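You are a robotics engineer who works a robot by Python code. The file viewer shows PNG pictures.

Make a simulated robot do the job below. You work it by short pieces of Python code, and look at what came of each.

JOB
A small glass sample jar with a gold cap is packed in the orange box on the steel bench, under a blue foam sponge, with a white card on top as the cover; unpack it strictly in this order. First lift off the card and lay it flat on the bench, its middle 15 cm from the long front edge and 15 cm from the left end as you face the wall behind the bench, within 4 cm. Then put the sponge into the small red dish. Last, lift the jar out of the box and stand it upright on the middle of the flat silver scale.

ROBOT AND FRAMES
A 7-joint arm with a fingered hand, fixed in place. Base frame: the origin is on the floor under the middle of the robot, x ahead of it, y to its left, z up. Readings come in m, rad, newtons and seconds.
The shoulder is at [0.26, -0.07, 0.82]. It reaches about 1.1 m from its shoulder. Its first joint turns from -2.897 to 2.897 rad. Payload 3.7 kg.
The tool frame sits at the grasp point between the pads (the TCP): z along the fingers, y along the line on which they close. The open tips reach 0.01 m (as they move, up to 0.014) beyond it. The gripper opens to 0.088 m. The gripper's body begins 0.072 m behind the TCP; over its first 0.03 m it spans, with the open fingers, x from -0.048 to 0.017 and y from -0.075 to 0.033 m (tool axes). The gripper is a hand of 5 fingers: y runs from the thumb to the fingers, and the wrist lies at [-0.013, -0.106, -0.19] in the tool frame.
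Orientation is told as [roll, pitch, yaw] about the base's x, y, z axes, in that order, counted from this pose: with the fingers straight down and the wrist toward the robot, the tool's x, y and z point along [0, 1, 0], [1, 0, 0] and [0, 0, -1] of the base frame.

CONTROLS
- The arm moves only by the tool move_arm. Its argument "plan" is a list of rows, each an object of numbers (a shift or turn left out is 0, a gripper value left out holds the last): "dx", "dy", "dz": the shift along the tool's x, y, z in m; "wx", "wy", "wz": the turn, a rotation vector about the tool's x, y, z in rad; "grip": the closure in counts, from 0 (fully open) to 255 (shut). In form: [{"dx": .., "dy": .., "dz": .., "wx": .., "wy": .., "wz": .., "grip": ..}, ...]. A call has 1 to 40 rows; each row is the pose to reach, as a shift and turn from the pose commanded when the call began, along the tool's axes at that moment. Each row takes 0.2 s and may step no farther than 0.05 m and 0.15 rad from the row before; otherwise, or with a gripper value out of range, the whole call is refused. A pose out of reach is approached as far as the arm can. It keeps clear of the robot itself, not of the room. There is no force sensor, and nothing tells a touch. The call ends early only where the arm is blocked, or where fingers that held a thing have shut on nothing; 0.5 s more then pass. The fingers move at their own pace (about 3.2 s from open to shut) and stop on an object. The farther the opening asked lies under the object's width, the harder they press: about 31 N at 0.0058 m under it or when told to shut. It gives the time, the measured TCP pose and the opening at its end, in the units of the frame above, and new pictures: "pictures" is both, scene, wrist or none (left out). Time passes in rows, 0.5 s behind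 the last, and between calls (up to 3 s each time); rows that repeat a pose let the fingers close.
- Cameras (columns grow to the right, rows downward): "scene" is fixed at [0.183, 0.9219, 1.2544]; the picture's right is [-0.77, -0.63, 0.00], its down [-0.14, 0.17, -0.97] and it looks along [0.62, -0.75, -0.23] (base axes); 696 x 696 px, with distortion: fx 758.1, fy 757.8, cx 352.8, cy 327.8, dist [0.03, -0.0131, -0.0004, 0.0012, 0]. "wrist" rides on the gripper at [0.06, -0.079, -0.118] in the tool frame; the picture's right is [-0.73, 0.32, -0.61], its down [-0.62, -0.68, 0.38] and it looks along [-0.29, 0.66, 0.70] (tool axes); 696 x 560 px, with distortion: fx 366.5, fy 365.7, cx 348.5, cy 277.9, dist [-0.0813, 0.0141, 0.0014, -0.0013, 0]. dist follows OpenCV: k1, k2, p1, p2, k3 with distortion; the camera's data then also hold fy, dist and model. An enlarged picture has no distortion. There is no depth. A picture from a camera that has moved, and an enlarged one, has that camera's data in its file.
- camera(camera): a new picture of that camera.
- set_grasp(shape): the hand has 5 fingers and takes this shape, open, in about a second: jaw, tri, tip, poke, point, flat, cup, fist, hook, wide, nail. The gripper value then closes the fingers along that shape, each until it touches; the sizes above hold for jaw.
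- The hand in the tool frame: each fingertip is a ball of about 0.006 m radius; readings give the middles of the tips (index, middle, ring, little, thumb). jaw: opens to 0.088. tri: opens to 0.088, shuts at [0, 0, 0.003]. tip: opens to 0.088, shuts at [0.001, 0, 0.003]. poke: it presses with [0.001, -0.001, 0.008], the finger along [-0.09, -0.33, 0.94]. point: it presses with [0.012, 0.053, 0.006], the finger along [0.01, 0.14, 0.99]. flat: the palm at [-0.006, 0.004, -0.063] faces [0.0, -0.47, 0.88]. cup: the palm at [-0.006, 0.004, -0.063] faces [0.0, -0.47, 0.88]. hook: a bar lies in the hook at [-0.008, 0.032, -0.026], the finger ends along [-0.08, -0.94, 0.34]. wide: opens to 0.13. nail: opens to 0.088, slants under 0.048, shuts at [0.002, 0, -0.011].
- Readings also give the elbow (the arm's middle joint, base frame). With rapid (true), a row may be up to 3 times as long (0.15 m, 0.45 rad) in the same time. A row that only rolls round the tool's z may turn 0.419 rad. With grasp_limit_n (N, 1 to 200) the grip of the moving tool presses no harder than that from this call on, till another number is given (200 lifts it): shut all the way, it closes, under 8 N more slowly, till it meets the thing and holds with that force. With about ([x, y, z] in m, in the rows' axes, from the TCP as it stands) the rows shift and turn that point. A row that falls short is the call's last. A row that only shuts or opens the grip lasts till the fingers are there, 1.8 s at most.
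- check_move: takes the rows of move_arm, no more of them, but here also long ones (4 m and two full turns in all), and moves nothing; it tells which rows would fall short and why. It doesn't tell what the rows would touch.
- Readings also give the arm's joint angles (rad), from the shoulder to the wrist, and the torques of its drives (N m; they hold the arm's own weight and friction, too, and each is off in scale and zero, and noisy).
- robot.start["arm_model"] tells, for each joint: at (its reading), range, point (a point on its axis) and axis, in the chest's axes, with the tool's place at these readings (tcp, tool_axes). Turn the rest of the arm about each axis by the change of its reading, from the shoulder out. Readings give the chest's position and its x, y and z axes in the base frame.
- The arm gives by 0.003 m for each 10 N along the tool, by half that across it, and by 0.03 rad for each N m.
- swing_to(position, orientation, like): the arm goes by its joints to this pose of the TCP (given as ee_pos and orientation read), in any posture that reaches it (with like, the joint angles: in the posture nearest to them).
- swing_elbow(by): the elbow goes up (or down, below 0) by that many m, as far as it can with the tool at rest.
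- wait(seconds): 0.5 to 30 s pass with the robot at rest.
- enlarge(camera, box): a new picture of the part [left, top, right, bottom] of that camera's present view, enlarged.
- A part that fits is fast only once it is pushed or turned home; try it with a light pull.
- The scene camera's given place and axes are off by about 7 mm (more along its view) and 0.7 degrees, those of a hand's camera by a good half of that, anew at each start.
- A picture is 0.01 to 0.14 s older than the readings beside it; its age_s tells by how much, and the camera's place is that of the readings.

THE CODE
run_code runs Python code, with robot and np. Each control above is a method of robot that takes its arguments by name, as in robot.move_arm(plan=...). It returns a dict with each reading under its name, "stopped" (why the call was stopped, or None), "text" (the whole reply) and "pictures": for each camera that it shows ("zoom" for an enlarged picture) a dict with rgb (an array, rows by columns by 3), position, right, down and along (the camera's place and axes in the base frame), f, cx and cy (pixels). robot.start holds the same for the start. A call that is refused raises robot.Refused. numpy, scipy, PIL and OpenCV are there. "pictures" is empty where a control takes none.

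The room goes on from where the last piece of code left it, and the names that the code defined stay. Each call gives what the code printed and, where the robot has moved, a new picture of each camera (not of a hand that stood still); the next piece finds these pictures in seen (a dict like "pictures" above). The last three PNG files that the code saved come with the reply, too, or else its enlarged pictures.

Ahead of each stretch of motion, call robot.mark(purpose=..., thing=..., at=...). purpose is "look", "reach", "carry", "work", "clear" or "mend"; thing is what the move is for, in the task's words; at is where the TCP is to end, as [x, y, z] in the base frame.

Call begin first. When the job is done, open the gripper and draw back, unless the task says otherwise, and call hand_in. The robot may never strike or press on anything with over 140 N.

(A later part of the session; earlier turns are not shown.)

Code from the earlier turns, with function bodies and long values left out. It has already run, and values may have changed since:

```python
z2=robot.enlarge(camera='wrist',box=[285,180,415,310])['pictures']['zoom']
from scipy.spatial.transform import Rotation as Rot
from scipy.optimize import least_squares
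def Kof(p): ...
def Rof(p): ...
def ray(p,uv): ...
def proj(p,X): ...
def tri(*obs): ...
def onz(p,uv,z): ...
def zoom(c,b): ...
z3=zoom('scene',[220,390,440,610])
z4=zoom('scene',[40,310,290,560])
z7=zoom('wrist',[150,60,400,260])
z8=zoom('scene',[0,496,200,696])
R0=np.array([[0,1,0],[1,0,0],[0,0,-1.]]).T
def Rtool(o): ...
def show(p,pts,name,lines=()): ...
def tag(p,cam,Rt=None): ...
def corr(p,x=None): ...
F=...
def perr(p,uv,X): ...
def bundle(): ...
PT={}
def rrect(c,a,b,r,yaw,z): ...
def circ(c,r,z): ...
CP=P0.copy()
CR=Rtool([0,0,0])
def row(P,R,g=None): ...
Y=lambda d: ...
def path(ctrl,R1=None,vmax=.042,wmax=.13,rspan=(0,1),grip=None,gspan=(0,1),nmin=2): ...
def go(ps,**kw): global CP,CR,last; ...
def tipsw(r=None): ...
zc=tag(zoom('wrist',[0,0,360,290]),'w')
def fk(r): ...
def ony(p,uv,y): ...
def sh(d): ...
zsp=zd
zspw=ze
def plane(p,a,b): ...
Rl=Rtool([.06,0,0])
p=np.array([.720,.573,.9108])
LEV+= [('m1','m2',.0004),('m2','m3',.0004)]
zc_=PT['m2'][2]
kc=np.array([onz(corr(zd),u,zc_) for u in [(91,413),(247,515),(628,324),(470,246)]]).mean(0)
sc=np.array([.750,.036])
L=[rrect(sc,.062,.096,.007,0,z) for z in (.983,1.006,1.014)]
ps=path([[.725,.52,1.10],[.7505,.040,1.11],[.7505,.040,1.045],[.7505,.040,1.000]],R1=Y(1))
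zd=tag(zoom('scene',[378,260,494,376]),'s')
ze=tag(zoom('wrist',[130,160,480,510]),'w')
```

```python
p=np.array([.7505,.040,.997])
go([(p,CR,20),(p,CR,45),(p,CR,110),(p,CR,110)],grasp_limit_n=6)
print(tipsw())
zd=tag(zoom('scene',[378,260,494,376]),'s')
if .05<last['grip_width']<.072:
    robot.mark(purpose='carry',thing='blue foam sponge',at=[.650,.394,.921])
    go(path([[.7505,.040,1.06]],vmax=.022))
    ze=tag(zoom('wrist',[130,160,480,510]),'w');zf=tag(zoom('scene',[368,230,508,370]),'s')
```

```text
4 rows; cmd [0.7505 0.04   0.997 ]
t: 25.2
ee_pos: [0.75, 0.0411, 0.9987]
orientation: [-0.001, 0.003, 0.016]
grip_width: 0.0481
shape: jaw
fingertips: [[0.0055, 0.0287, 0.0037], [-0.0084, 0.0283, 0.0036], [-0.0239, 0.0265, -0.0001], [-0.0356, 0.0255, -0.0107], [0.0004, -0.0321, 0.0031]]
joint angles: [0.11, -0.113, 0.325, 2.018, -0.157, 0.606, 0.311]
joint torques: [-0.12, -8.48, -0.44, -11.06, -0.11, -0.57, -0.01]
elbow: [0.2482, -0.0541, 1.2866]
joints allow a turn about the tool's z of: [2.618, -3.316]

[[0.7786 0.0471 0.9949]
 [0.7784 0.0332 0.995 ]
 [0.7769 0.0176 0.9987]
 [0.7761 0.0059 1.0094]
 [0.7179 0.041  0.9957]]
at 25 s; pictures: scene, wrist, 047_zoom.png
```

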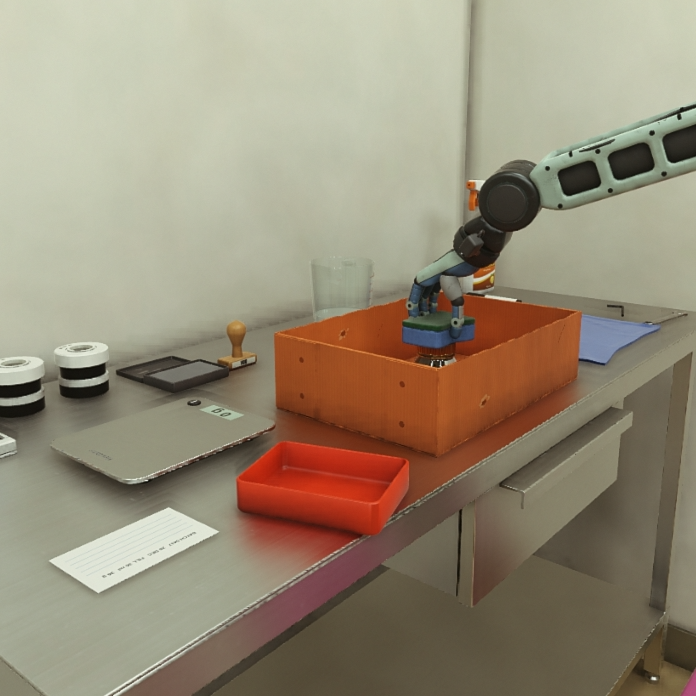

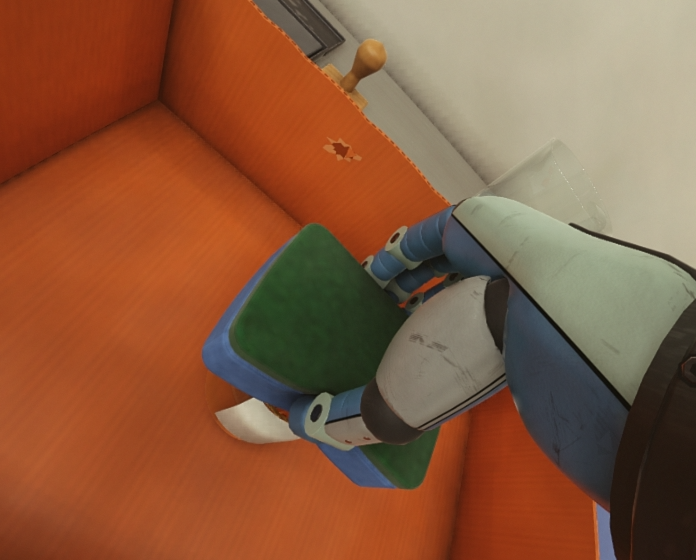

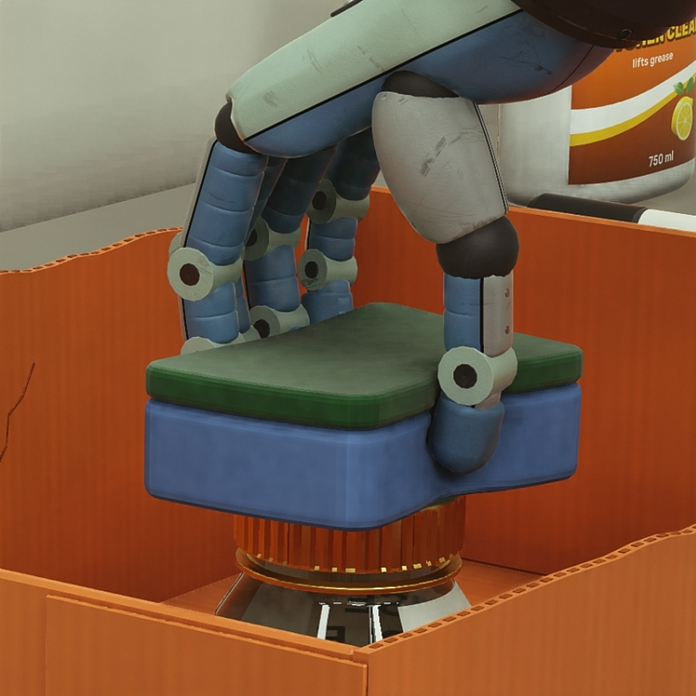

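```python
robot.mark(purpose='carry',thing='blue foam sponge',at=[.650,.394,.921])
go(path([[.7505,.040,1.06]],vmax=.022))
ze=tag(zoom('wrist',[130,160,480,510]),'w');zf=tag(zoom('scene',[368,240,508,380]),'s')
z3b=tag(zoom('scene',[220,390,440,610]),'s')
zr=.9355
e={'near':[(72,292),(470,360)],'far':[(215,163),(582,217)],'left':[(54,277),(186,168)],'right':[(505,352),(597,228)]}
E={k:np.array([onz(corr(z3),u,zr) for u in v]) for k,v in e.items()}
a=np.radians(18.7);ul=np.array([np.cos(a),np.sin(a),0]);us=np.array([-np.sin(a),np.cos(a),0])
l=[(E[k]@ul).mean() for k in('left','right')];s_=[(E[k]@us).mean() for k in('near','far')]
dc=np.mean(l)*ul+np.mean(s_)*us;print(dc,l[0]-l[1],s_[0]-s_[1])
```

```text
4 rows; cmd [0.7505 0.04   1.06  ]
t: 26.5
ee_pos: [0.7486, 0.041, 1.0638]
orientation: [-0.001, 0.003, 0.016]
grip_width: 0.0472
shape: jaw
fingertips: [[0.0046, 0.0272, 0.0021], [-0.009, 0.0269, 0.0023], [-0.0233, 0.0241, 0.0005], [-0.0355, 0.0251, -0.0117], [0.0009, -0.0339, 0.003]]
joint angles: [0.099, -0.138, 0.307, 1.887, -0.115, 0.757, 0.262]
joint torques: [-0.28, -7.75, -0.56, -10.85, -0.03, -0.59, -0.05]
elbow: [0.2392, -0.0563, 1.286]
joints allow a turn about the tool's z of: [2.094, -2.793]

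[0.6496 0.3947 0.    ] 0.14854641928723822 0.10947319427699112
at 26 s; pictures: scene, wrist, 050_zoom.png, 051_zoom.png, 052_zoom.png
```

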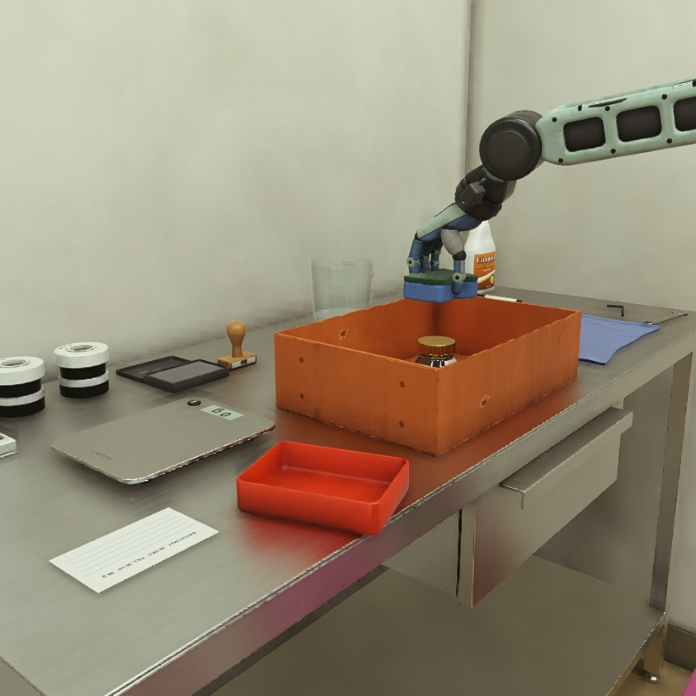

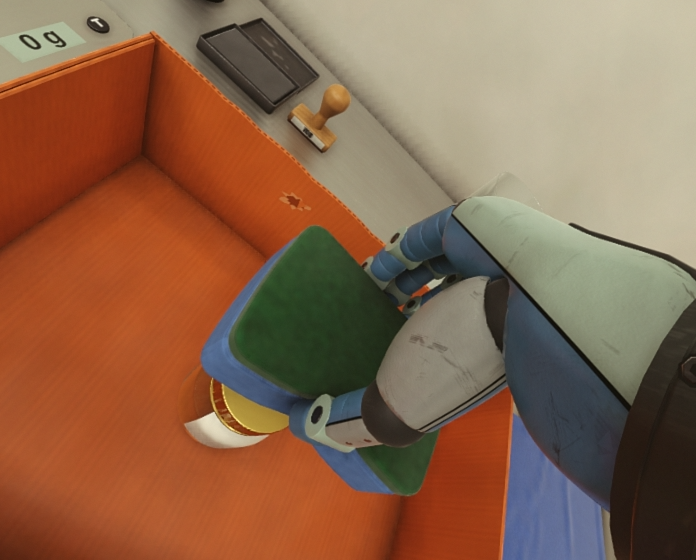

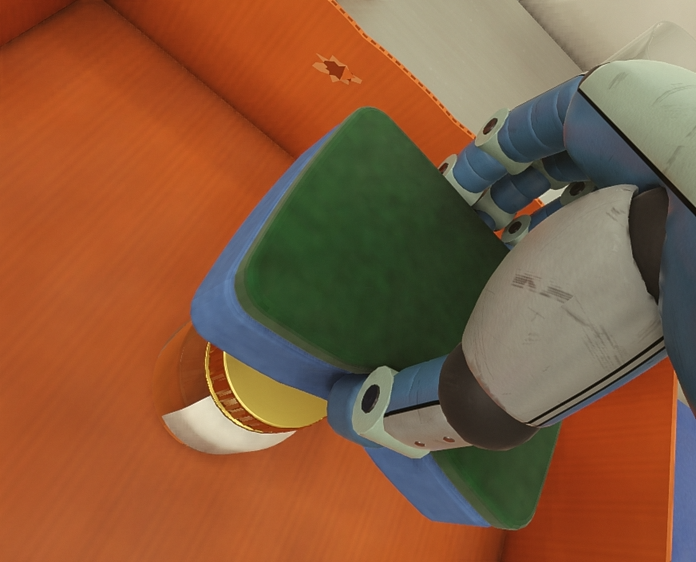

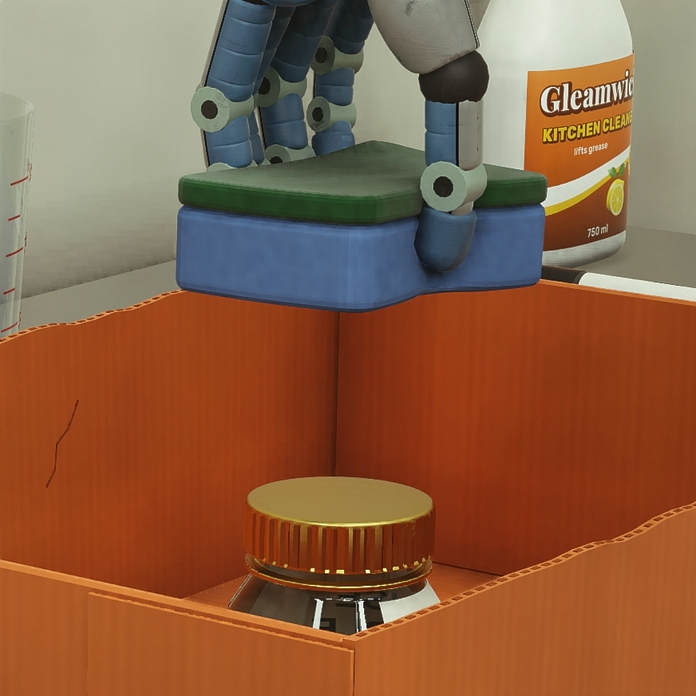

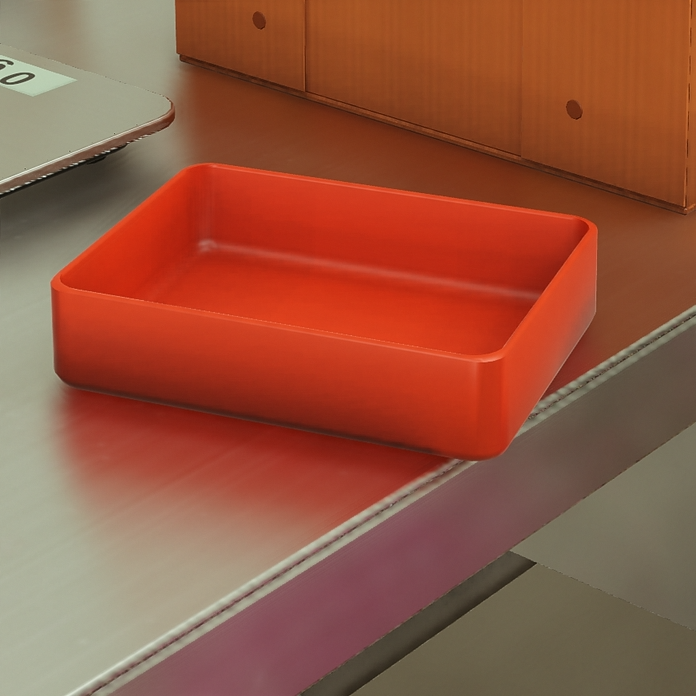

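```python
zj_s,zj_w=zf,ze
Rd=Y(106)
pd=np.array([dc[0],dc[1],0])+Rd@np.array([.004,0,0])+[.0005,-.001,0]
ps=path([[.72,.16,1.075],[pd[0],pd[1],1.075],[pd[0],pd[1],.965]],R1=Rd,rspan=(0,.9),wmax=.14)
print(np.array([np.r_[p[0],np.degrees(Rot.from_matrix(p[1]@R0.T).as_euler('xyz')[2])] for p in ps]))
t=robot.check_move(plan=[row(*p) for p in ps]+[row([pd[0],pd[1],.918],Rd)])['text'];print(t)
if t.startswith('every row'):
    go(ps)
    ze=tag(zoom('wrist',[100,130,530,560]),'w');zf=tag(zoom('scene',[220,340,440,560]),'s');print(tipsw())
```

```text
[[  0.7497   0.0431   1.0604   2.1221]
 [  0.7473   0.0524   1.0615   5.4886]
 [  0.7433   0.0678   1.0633  11.0993]
 [  0.7376   0.0894   1.0656  18.5768]
 [  0.7302   0.117    1.0681  26.2522]
 [  0.722    0.1463   1.0704  33.9276]
 [  0.7137   0.1756   1.0722  41.6031]
 [  0.7051   0.2049   1.0736  49.2785]
 [  0.6963   0.2341   1.0745  56.9539]
 [  0.6873   0.2632   1.075   64.6294]
 [  0.6781   0.2923   1.0744  72.3048]
 [  0.669    0.321    1.0699  79.9803]
 [  0.6604   0.3481   1.059   87.6557]
 [  0.6533   0.3706   1.0399  95.2162]
 [  0.6489   0.3845   1.0154 101.0514]
 [  0.647    0.3903   0.9938 104.6422]
 [  0.6464   0.3922   0.9778 105.9888]
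 [  0.6463   0.3926   0.9682 106.    ]
 [  0.6463   0.3926   0.965  106.    ]]
every row is in reach
fingertips at the last pose, as now bent (base frame): [[0.633, 0.418, 0.916], [0.646, 0.422, 0.916], [0.66, 0.423, 0.918], [0.673, 0.426, 0.93], [0.653, 0.361, 0.916]]
19 rows; cmd [0.6463 0.3926 0.965 ]
t: 30.6
ee_pos: [0.6446, 0.3934, 0.9671]
orientation: [0.0, 0.001, 1.849]
grip_width: 0.0491
shape: jaw
fingertips: [[0.0047, 0.0287, 0.003], [-0.0082, 0.0281, 0.0036], [-0.0233, 0.0241, 0.0005], [-0.0355, 0.0251, -0.0117], [0.0009, -0.036, 0.0026]]
joint angles: [-0.29, 0.284, 0.524, 1.667, 0.513, 0.96, -1.318]
joint torques: [0.03, -18.83, 1.85, -10.39, 0.5, -0.17, -0.02]
elbow: [0.4095, -0.0006, 1.2604]
joints allow a turn about the tool's z of: [3.84, -1.745]

[[0.6322 0.4197 0.9641]
 [0.6448 0.4227 0.9635]
 [0.6604 0.423  0.9666]
 [0.6718 0.4273 0.9788]
 [0.6536 0.3585 0.9645]]
at 31 s; pictures: scene, wrist, 056_zoom.png, 057_zoom.png
```

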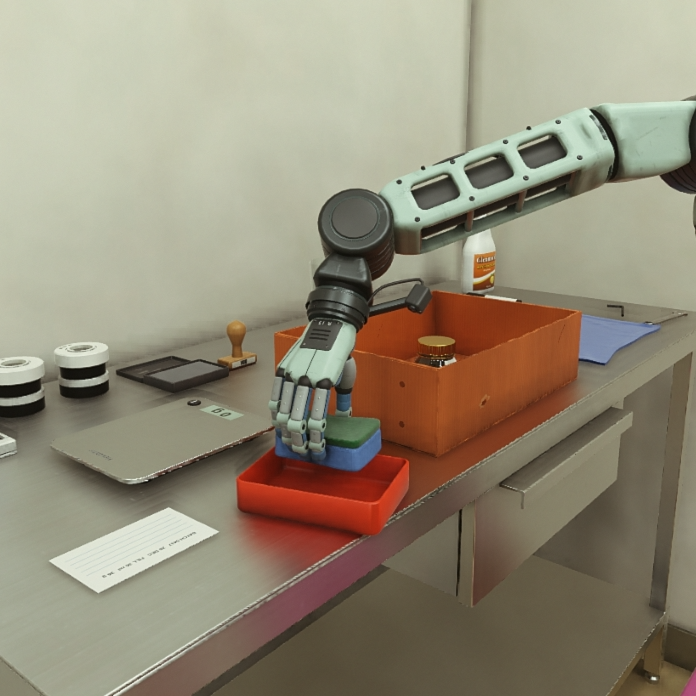

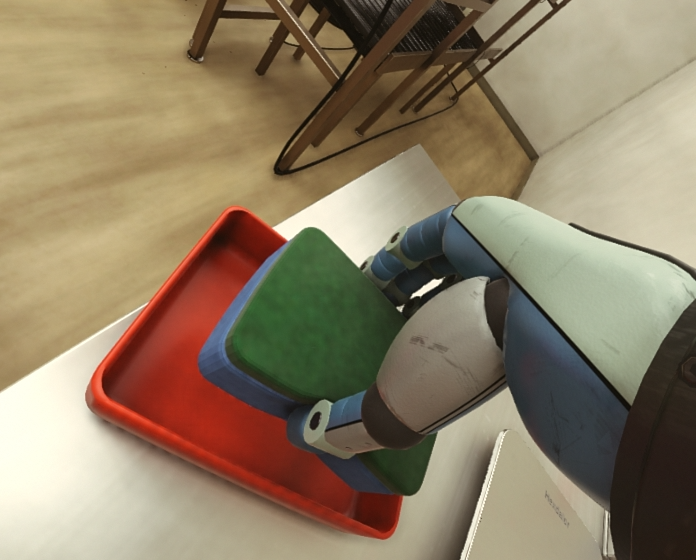

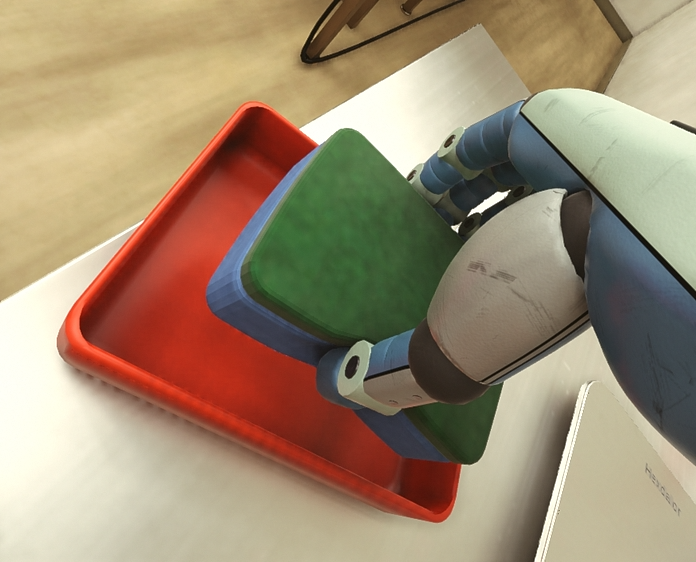

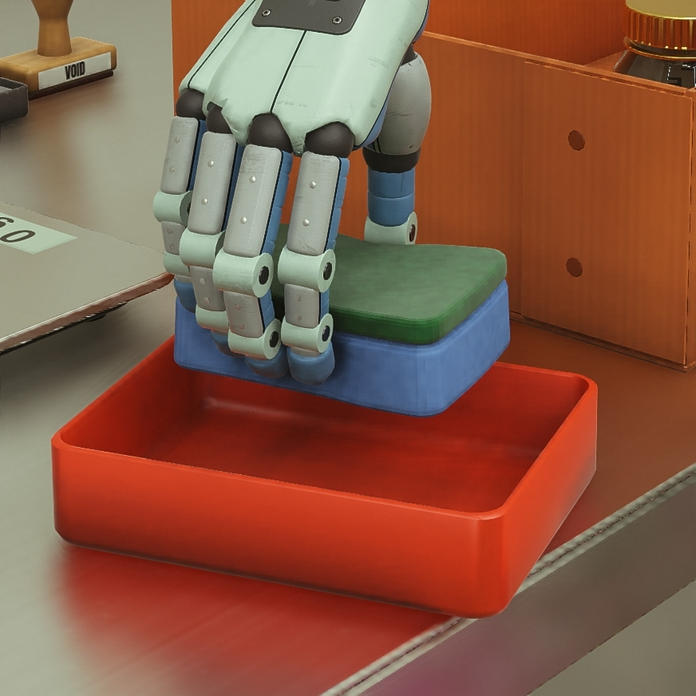

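```python
cw,cs=corr(ze),corr(zf)
for a,b in [((503,254),(250,272)),((425,320),(345,129))]:
    print(tri((cs,a),(cw,b)))
print('bottom',tri((cs,(509,345)),(cw,(207,303))))
for u in [(245,280),(345,128),(470,463),(501,395)]:
    X=onz(cw,u,.983);print(X,(X-dc)@ul,(X-dc)@us)
print((tipsw()-dc)@us)
show(cw,[],'a.png',[rrect(dc,.1485,.1095,.01,np.radians(18.7),zr)])
X=onz(cw,(345,128),.983);print(ony(zf,(425,416),X[1]))
```

```text
(array([0.6146, 0.3508, 0.9838]), [2.6459592895986825e-05, 2.6459592896099948e-05])
(array([0.5994, 0.4069, 0.9825]), [0.0009149250336145031, 0.0009149250336144578])
bottom (array([0.6141, 0.3496, 0.9527]), [0.0010982809522751846, 0.0010982809522752652])
[0.6153 0.349  0.983 ] -0.04718151520527276 -0.03226187652307386
[0.5985 0.4059 0.983 ] -0.04485773707284425 0.026967485279839852
[0.6928 0.3648 0.983 ] 0.03126756882061528 -0.04214952927489622
[0.6935 0.3884 0.983 ] 0.039525271959630834 -0.019988400610494863
[ 0.0293  0.0281  0.0233  0.0238 -0.0355]
[0.6015 0.4059 0.9511]
at 31 s; pictures: a.png
```

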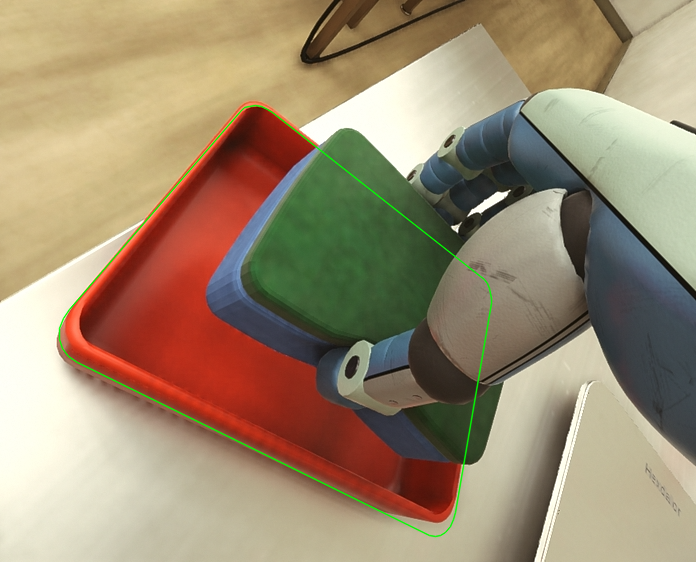

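```python
p=CP+.002*us+.003*ul;p[2]=.919
robot.mark(purpose='carry',thing='blue foam sponge',at=[float(p[0]),float(p[1]),.921])
ps=path([p],R1=Y(109),vmax=.016)
ps+=[(p,Y(109),62),(p,Y(109),62)]
go(ps)
ze=tag(zoom('wrist',[100,130,530,560]),'w');zf=tag(zoom('scene',[220,340,440,560]),'s');print(tipsw(),(tipsw()-dc)@us)
```

```text
6 rows; cmd [0.6485 0.3955 0.919 ]
t: 32.5
ee_pos: [0.6481, 0.3966, 0.9208]
orientation: [0.004, 0.002, 1.901]
grip_width: 0.0663
shape: jaw
fingertips: [[0.0048, 0.04, 0.0032], [-0.0105, 0.0394, 0.0032], [-0.0229, 0.0405, 0.0001], [-0.0363, 0.0409, -0.0124], [0.0006, -0.0396, 0.0031]]
joint angles: [-0.283, 0.34, 0.541, 1.716, 0.52, 0.906, -1.407]
joint torques: [-0.41, -19.8, 2.37, -10.27, 0.45, -0.05, 0.0]
elbow: [0.4379, 0.003, 1.2481]
joints allow a turn about the tool's z of: [4.189, -2.269]

[[0.6306 0.4329 0.9175]
 [0.6452 0.4373 0.9175]
 [0.6566 0.4423 0.9205]
 [0.6692 0.4471 0.933 ]
 [0.6604 0.3589 0.9178]] [ 0.0423  0.0417  0.0429  0.0434 -0.0373]
at 33 s; pictures: scene, wrist, 060_zoom.png, 061_zoom.png
```

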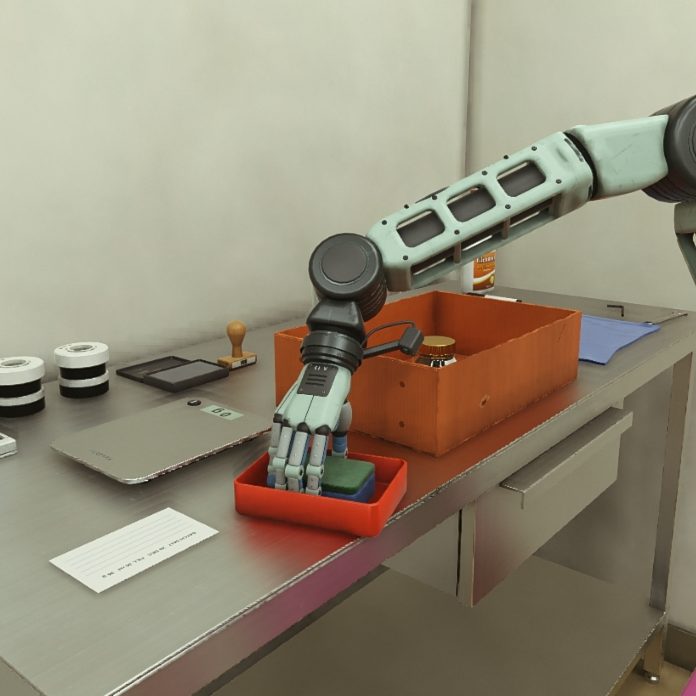

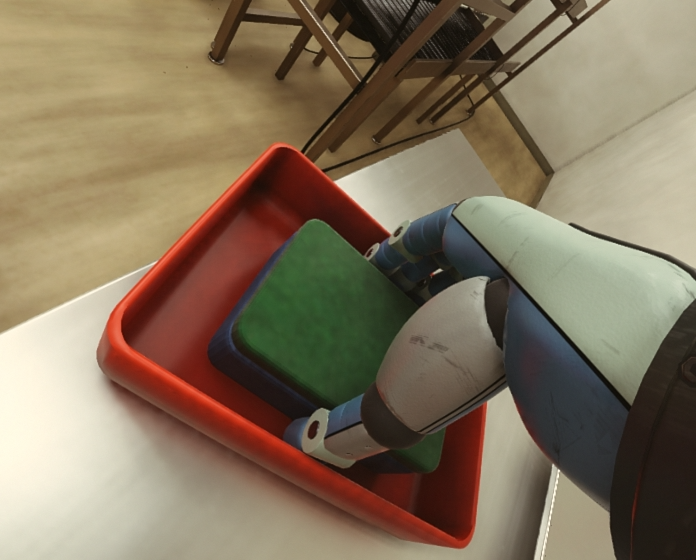

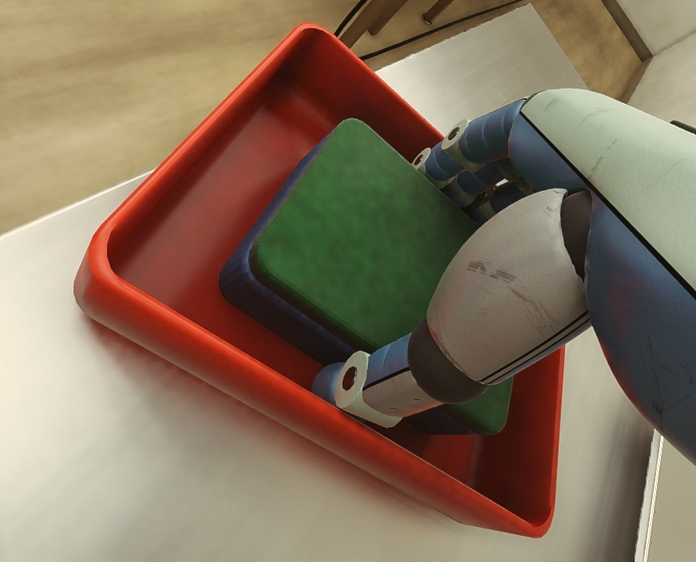

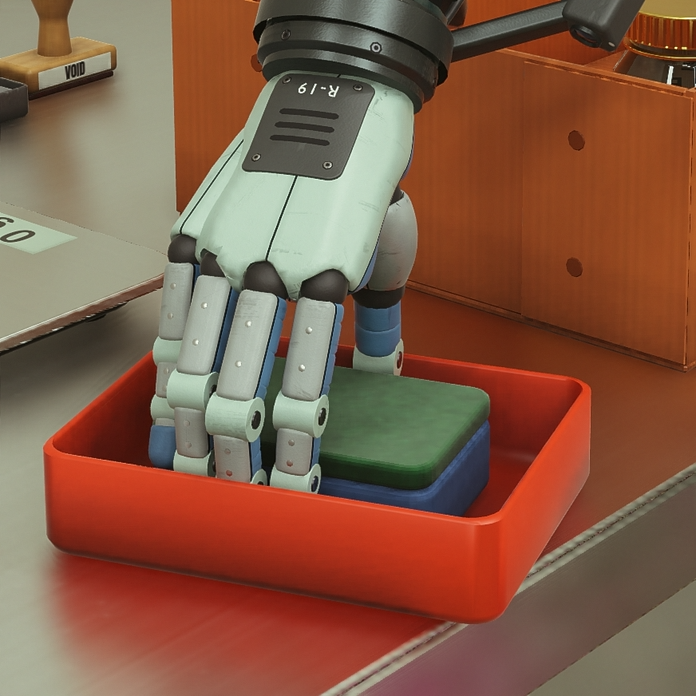

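```python
p=CP-.0015*us;p[2]=.975
robot.mark(purpose='clear',thing='blue foam sponge',at=[float(v) for v in p])
go(path([[p[0],p[1],.921],p],vmax=.018))
cs,cw=corr(zj_s),corr(zj_w)
# cap top rim points, both views
ps_=[(247,502),(433,501),(340,477),(340,527),(280,520),(400,520),(280,483),(400,483)]
pw_=[(222,358),(228,385),(248,412),(275,426),(300,427),(320,421)]
def r_(x):
    return [np.linalg.norm(onz(c,u,x[2])[:2]-x[:2])-x[3] for c,us_ in((cs,ps_),(cw,pw_)) for u in us_]
s=least_squares(r_,[.752,.036,.9815,.027],x_scale=.001);print(s.x,np.abs(s.fun).max())
jc=s.x[:2];zt=s.x[2]
L=[circ(jc,.0265,zt),circ(jc,.027,zt-.018),circ(jc,.0325,zt-.034),circ(jc,.0325,.911)]
show(cs,[],'a.png',L);show(corr(z2),[],'b.png',L);show(cw,[],'c.png',L)
```

```text
5 rows; cmd [0.649 0.394 0.975]
t: 33.8
ee_pos: [0.6464, 0.3941, 0.9776]
orientation: [0.004, 0.004, 1.901]
grip_width: 0.0665
shape: jaw
fingertips: [[0.0046, 0.0389, 0.003], [-0.0099, 0.0404, 0.0034], [-0.0229, 0.0405, 0.0001], [-0.0358, 0.0401, -0.0119], [0.0006, -0.0396, 0.0031]]
joint angles: [-0.283, 0.3, 0.539, 1.625, 0.501, 1.016, -1.339]
joint torques: [-0.41, -18.31, 1.92, -10.39, 0.4, -0.11, 0.02]
elbow: [0.4174, -0.0028, 1.2532]
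joints allow a turn about the tool's z of: [3.665, -1.745]

[0.7533 0.038  0.9803 0.0273] 0.0016976848763988125
at 34 s; pictures: scene, wrist, a.png, b.png, c.png
```

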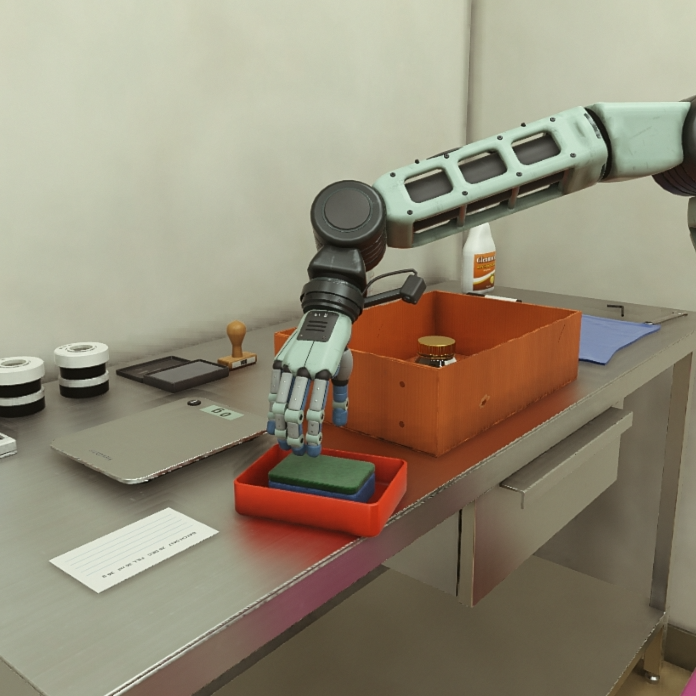

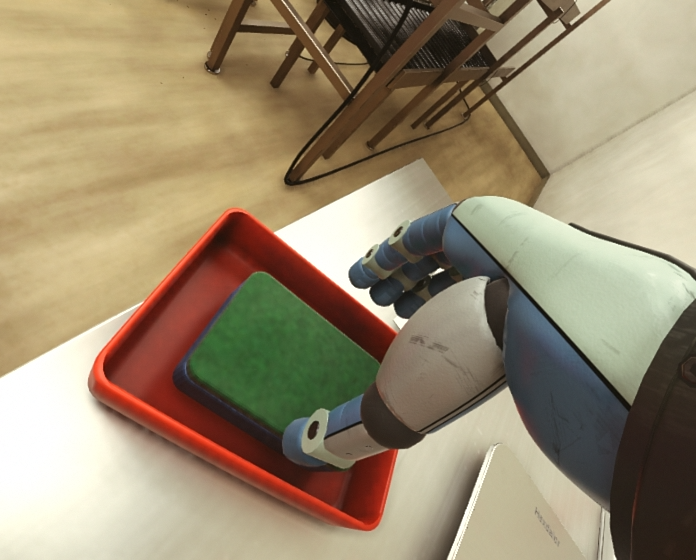

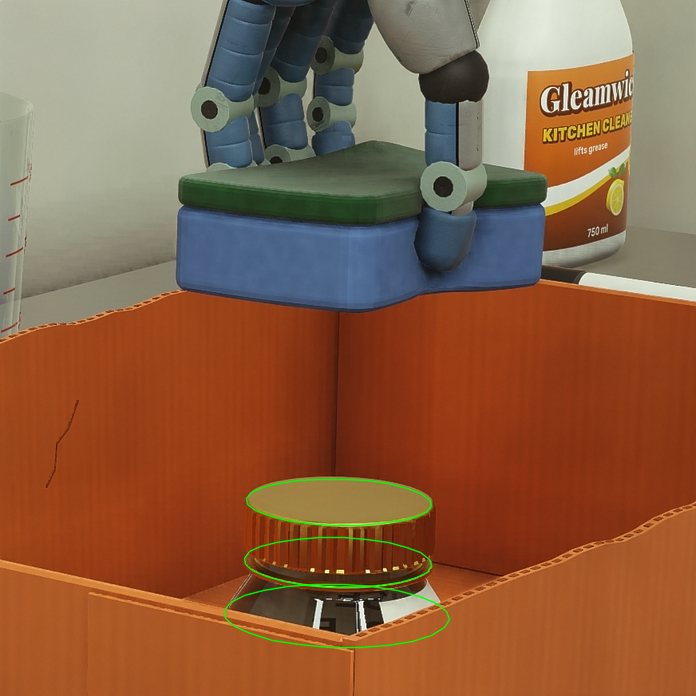

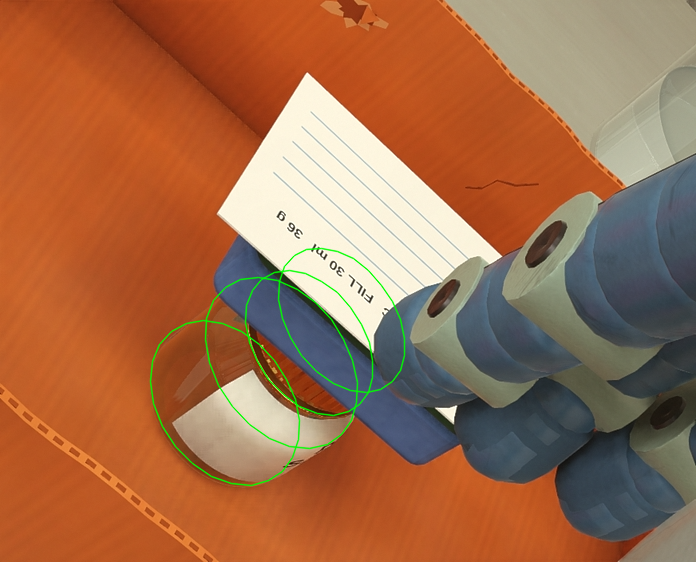

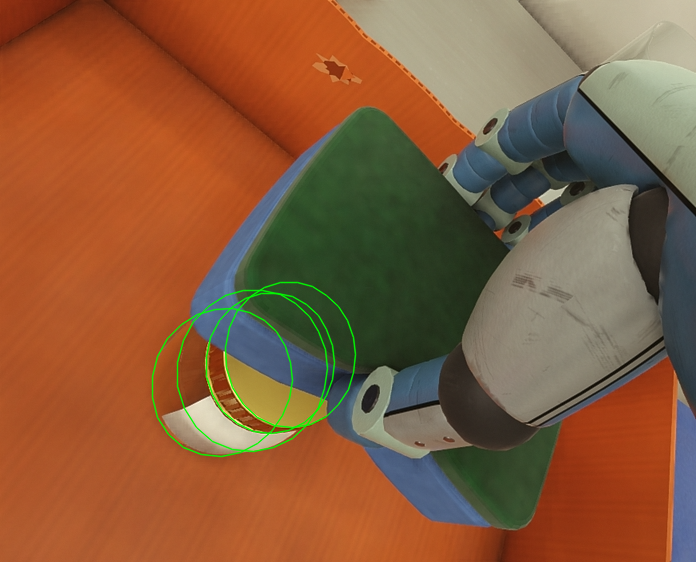

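```python
Rj=Y(45)
pj=np.array([.7525,.0362,.9712])+Rj@np.array([.003,0,0])
robot.mark(purpose='reach',thing='glass sample jar',at=[float(pj[0]),float(pj[1]),.974])
ps=path([[.655,.375,1.085],[pj[0],pj[1],1.095],[pj[0],pj[1],1.02],pj],R1=Rj,rspan=(.05,.8),grip=(62,15),gspan=(.1,.4),vmax=.038)
print(np.array([p[0] for p in ps]))
t=robot.check_move(plan=[row(*p) for p in ps]+[row([pj[0],pj[1],1.12],Rj),row([.89,.405,1.12],Rj),row([.89,.405,.985],Rj)])['text'];print(t)
if t.startswith('every row'):
    go(ps)
    zd=tag(zoom('scene',[378,270,494,386]),'s');ze=tag(zoom('wrist',[130,160,480,510]),'w');print(tipsw())
```

```text
[[0.6492 0.3933 0.9788]
 [0.65   0.3906 0.9899]
 [0.652  0.384  1.0078]
 [0.6561 0.3701 1.0304]
 [0.6631 0.3458 1.0534]
 [0.672  0.3148 1.0703]
 [0.6815 0.2813 1.081 ]
 [0.6913 0.2467 1.0871]
 [0.7013 0.2117 1.0898]
 [0.7112 0.1766 1.0906]
 [0.7211 0.1415 1.0902]
 [0.7311 0.1065 1.088 ]
 [0.7409 0.0718 1.0825]
 [0.7496 0.0411 1.0664]
 [0.7504 0.0383 1.0326]
 [0.7504 0.0383 1.0058]
 [0.7504 0.0383 0.9866]
 [0.7504 0.0383 0.975 ]
 [0.7504 0.0383 0.9712]]
every row is in reach
fingertips at the last pose, as now bent (base frame): [[0.913, 0.437, 0.983], [0.924, 0.427, 0.983], [0.933, 0.418, 0.986], [0.942, 0.409, 0.998], [0.86, 0.378, 0.983]]
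19 rows; cmd [0.7504 0.0383 0.9712]
t: 38.1
ee_pos: [0.7483, 0.0387, 0.9732]
orientation: [0.002, -0.004, 0.788]
grip_width: 0.081
shape: jaw
fingertips: [[0.0047, 0.0475, 0.0031], [-0.0104, 0.047, 0.0032], [-0.0223, 0.0476, 0.0], [-0.0346, 0.0442, -0.0135], [0.0004, -0.0474, 0.0021]]
joint angles: [0.08, -0.033, 0.134, 2.009, 0.637, 0.763, -1.112]
joint torques: [0.05, -10.91, -0.21, -10.71, 0.28, -0.15, 0.04]
elbow: [0.2877, -0.0663, 1.2877]
joints allow a turn about the tool's z of: [3.316, -2.618]

[[0.7785 0.0757 0.9703]
 [0.7888 0.0647 0.9702]
 [0.7977 0.0567 0.9733]
 [0.804  0.0456 0.9868]
 [0.7146 0.0054 0.9709]]
at 38 s; pictures: scene, wrist, 067_zoom.png, 068_zoom.png
```

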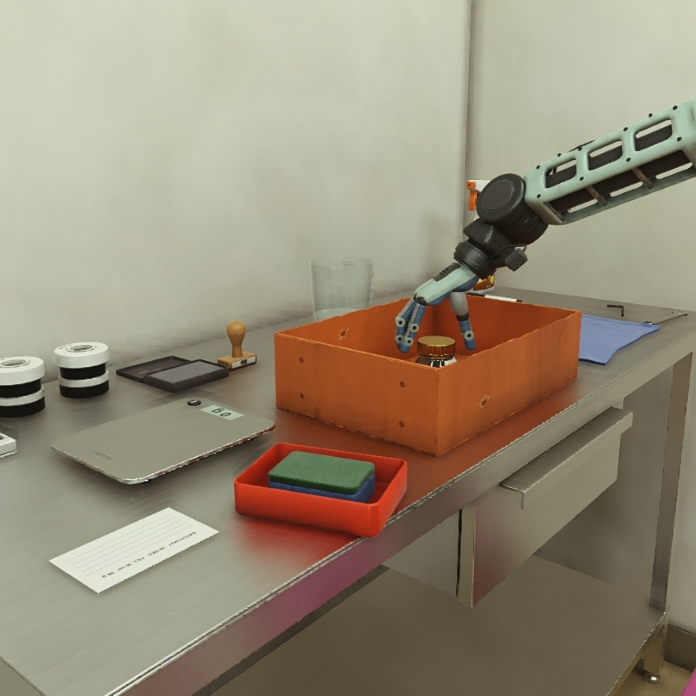

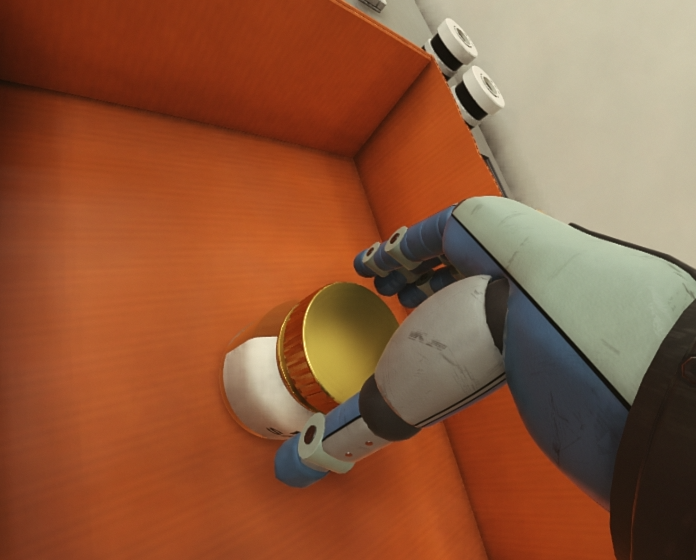

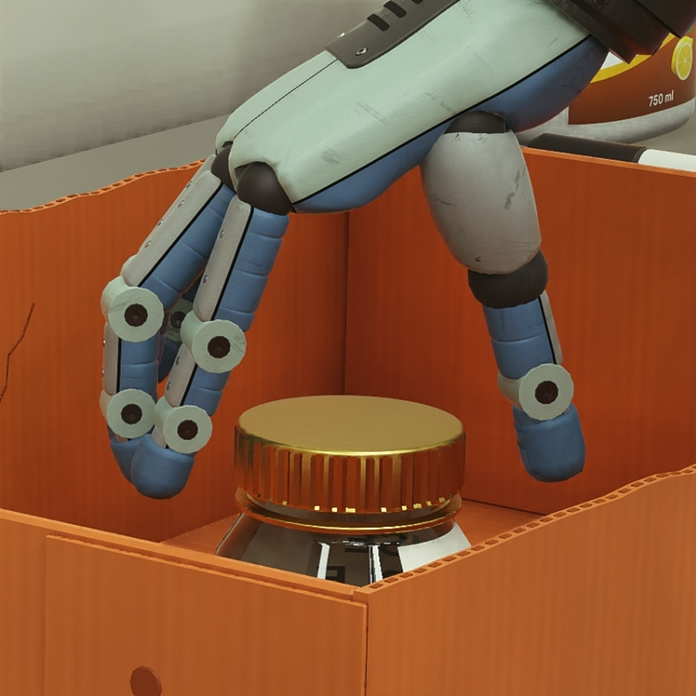

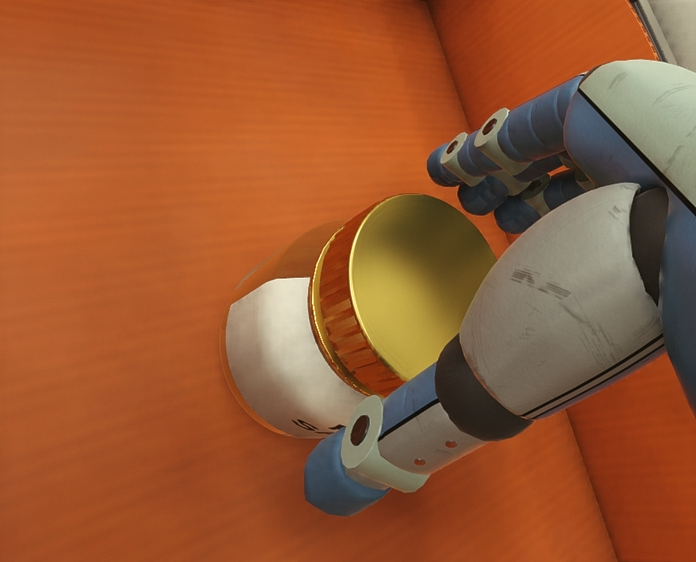

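```python
cw=corr(ze);cs=corr(zd)
pw_=[(349,265),(358,222),(385,199),(420,194),(460,213),(490,247),(355,310),(375,350),(400,377)]
ps_=[(237,424),(464,426),(350,395),(350,455),(280,448),(420,449),(280,402),(420,403)]
s=least_squares(r_,[.752,.036,.9815,.027],x_scale=.001);print(s.x,np.abs(s.fun).max())
th=tri((cs,(546,393)),(cw,(360,429)));ij=tri((cs,(188,429)),(cw,(452,146)));print(th,ij)
J=np.array(s.x[:3])
print('jar in tool (via cam place)',Rj.T@(J-ze['position'])+[.06,-.079,-.118],'via ee',Rj.T@(J-last['ee_pos']),'rel thumb axle',Rj.T@(J-th[0]))
zs=PT['d1'][2];print([PT[k][2] for k in('d1','d2','d3','d4')])
q=np.array([onz(corr(z4),u,zs) for u in [(40,361),(395,246),(450,244),(640,305),(640,325),(290,466),(220,467),(35,380)]]);print(q)
scx=(q[:2,0].mean()+q[4:6,0].mean())/2;scy=(q[2:4,1].mean()+q[6:,1].mean())/2;print(scx,scy)
print('box floor',tri((corr(z7),(350,291)),(corr(zc),(295,294)),(corr(tag(dict(seen['wrist']),'w')),(355,158))))
```

```text
[0.7533 0.0371 0.9801 0.0272] 0.0016263722893258177
(array([0.7145, 0.0126, 0.9893]), [0.00014330482392980413, 0.00014330482392969267]) (array([0.7722, 0.0771, 0.984 ]), [0.00010980037713635363, 0.00010980037713643951])
jar in tool (via cam place) [-0.0026  0.0037 -0.0067] via ee [-0.0047  0.0024 -0.0069] rel thumb axle [-0.0101  0.0448  0.0092]
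[np.float64(0.9198166823766991), np.float64(0.9205879677334851), np.float64(0.9201907520408684), np.float64(0.9198917495054416)]
[[0.9741 0.5051 0.9198]
 [0.9776 0.3173 0.9198]
 [0.959  0.2985 0.9198]
 [0.826  0.2994 0.9198]
 [0.8081 0.3169 0.9198]
 [0.8051 0.5009 0.9198]
 [0.8246 0.5178 0.9198]
 [0.9564 0.5173 0.9198]]
0.8912017183691694 0.40826134850945195
box floor (array([0.8781, 0.2093, 0.9084]), [0.0007841966226552211, 0.000472295819065289, 0.0003966775239882854])
at 38 s; pictures: none, as the robot has not moved
```

```python
p=CP+Rj@np.array([0,.002,.0005])
go([(p,CR,35),(p,CR,125),(p,CR,125)],grasp_limit_n=12)
zd=tag(zoom('scene',[378,270,494,386]),'s')
pg=CP.copy()
if .048<last['grip_width']<.06:
    robot.mark(purpose='carry',thing='glass sample jar',at=[.889,.409,.986])
    go(path([[p[0],p[1],1.105]],vmax=.03))
    ze=tag(zoom('wrist',[130,160,480,510]),'w');zf=tag(zoom('scene',[378,200,494,316]),'s')
```

```text
3 rows; cmd [0.7518 0.0397 0.9707]
t: 39.7
ee_pos: [0.7497, 0.0392, 0.972]
orientation: [0.002, -0.004, 0.788]
grip_width: 0.0469
shape: jaw
fingertips: [[0.0047, 0.0321, 0.0028], [-0.0095, 0.0329, 0.0029], [-0.0231, 0.0259, -0.0002], [-0.0353, 0.0268, -0.0104], [0.0013, -0.0275, 0.0034]]
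joint angles: [0.079, -0.031, 0.136, 2.007, 0.637, 0.757, -1.112]
joint torques: [-0.1, -11.33, -0.03, -10.96, 0.4, -0.28, -0.04]
elbow: [0.2854, -0.0647, 1.2874]
joints allow a turn about the tool's z of: [3.316, -2.618]
at 40 s; pictures: scene, wrist, 071_zoom.png
```

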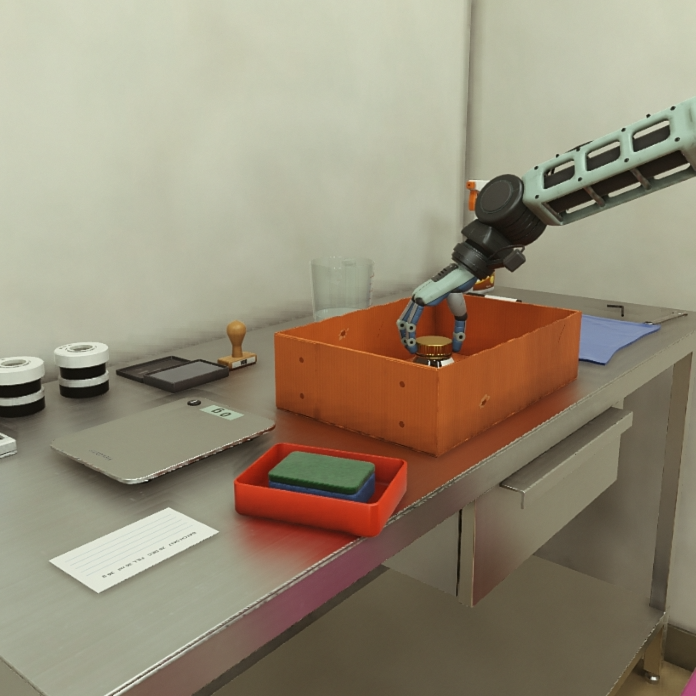

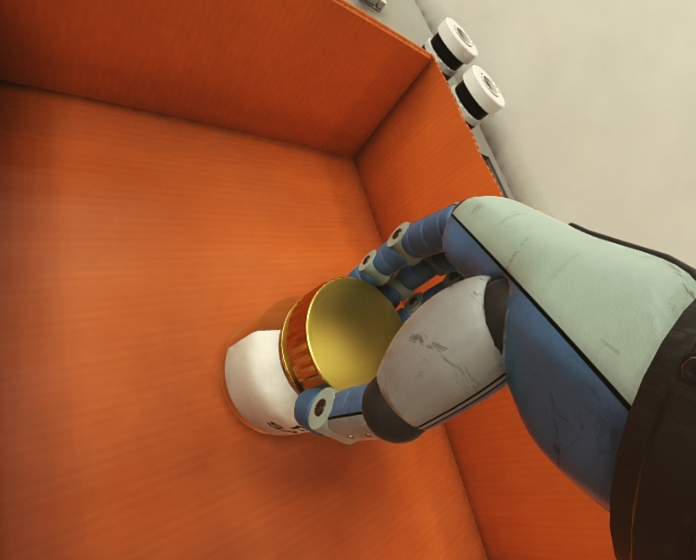

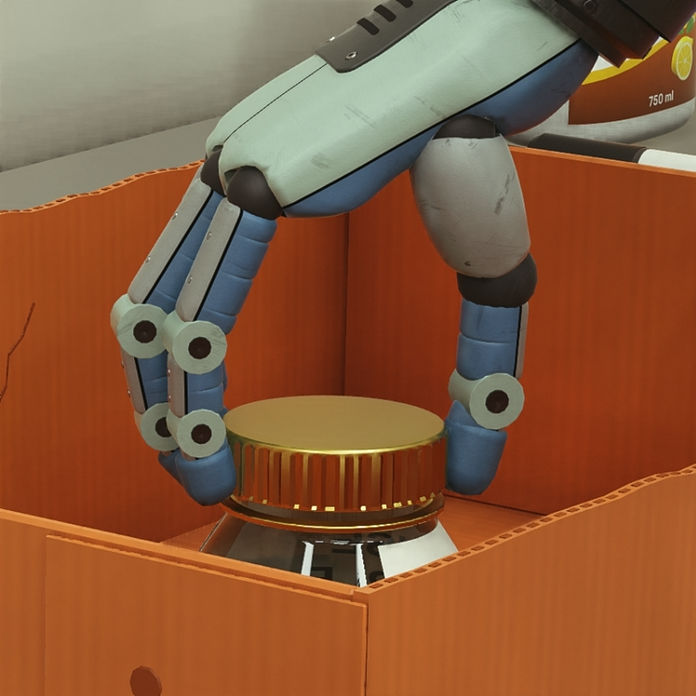

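```python
robot.mark(purpose='carry',thing='glass sample jar',at=[.889,.409,.986])
go(path([[pg[0],pg[1],1.105]],vmax=.024,grip=(145,145)))
ze=tag(zoom('wrist',[130,160,480,510]),'w');zf=tag(zoom('scene',[378,200,494,316]),'s')
```

```text
8 rows; cmd [0.7518 0.0397 1.105 ]
t: 41.8
ee_pos: [0.7492, 0.0407, 1.1051]
orientation: [0.002, -0.002, 0.788]
grip_width: 0.0469
shape: jaw
fingertips: [[0.0047, 0.0321, 0.0028], [-0.0089, 0.0324, 0.0032], [-0.0231, 0.0259, -0.0002], [-0.0353, 0.0268, -0.0104], [0.0002, -0.028, 0.0023]]
joint angles: [0.082, -0.072, 0.134, 1.723, 0.503, 1.037, -0.894]
joint torques: [-0.52, -10.47, 0.08, -11.55, 0.35, -0.47, 0.05]
elbow: [0.2675, -0.0668, 1.2885]
joints allow a turn about the tool's z of: [2.618, -1.745]
at 42 s; pictures: scene, wrist, 074_zoom.png, 075_zoom.png
```

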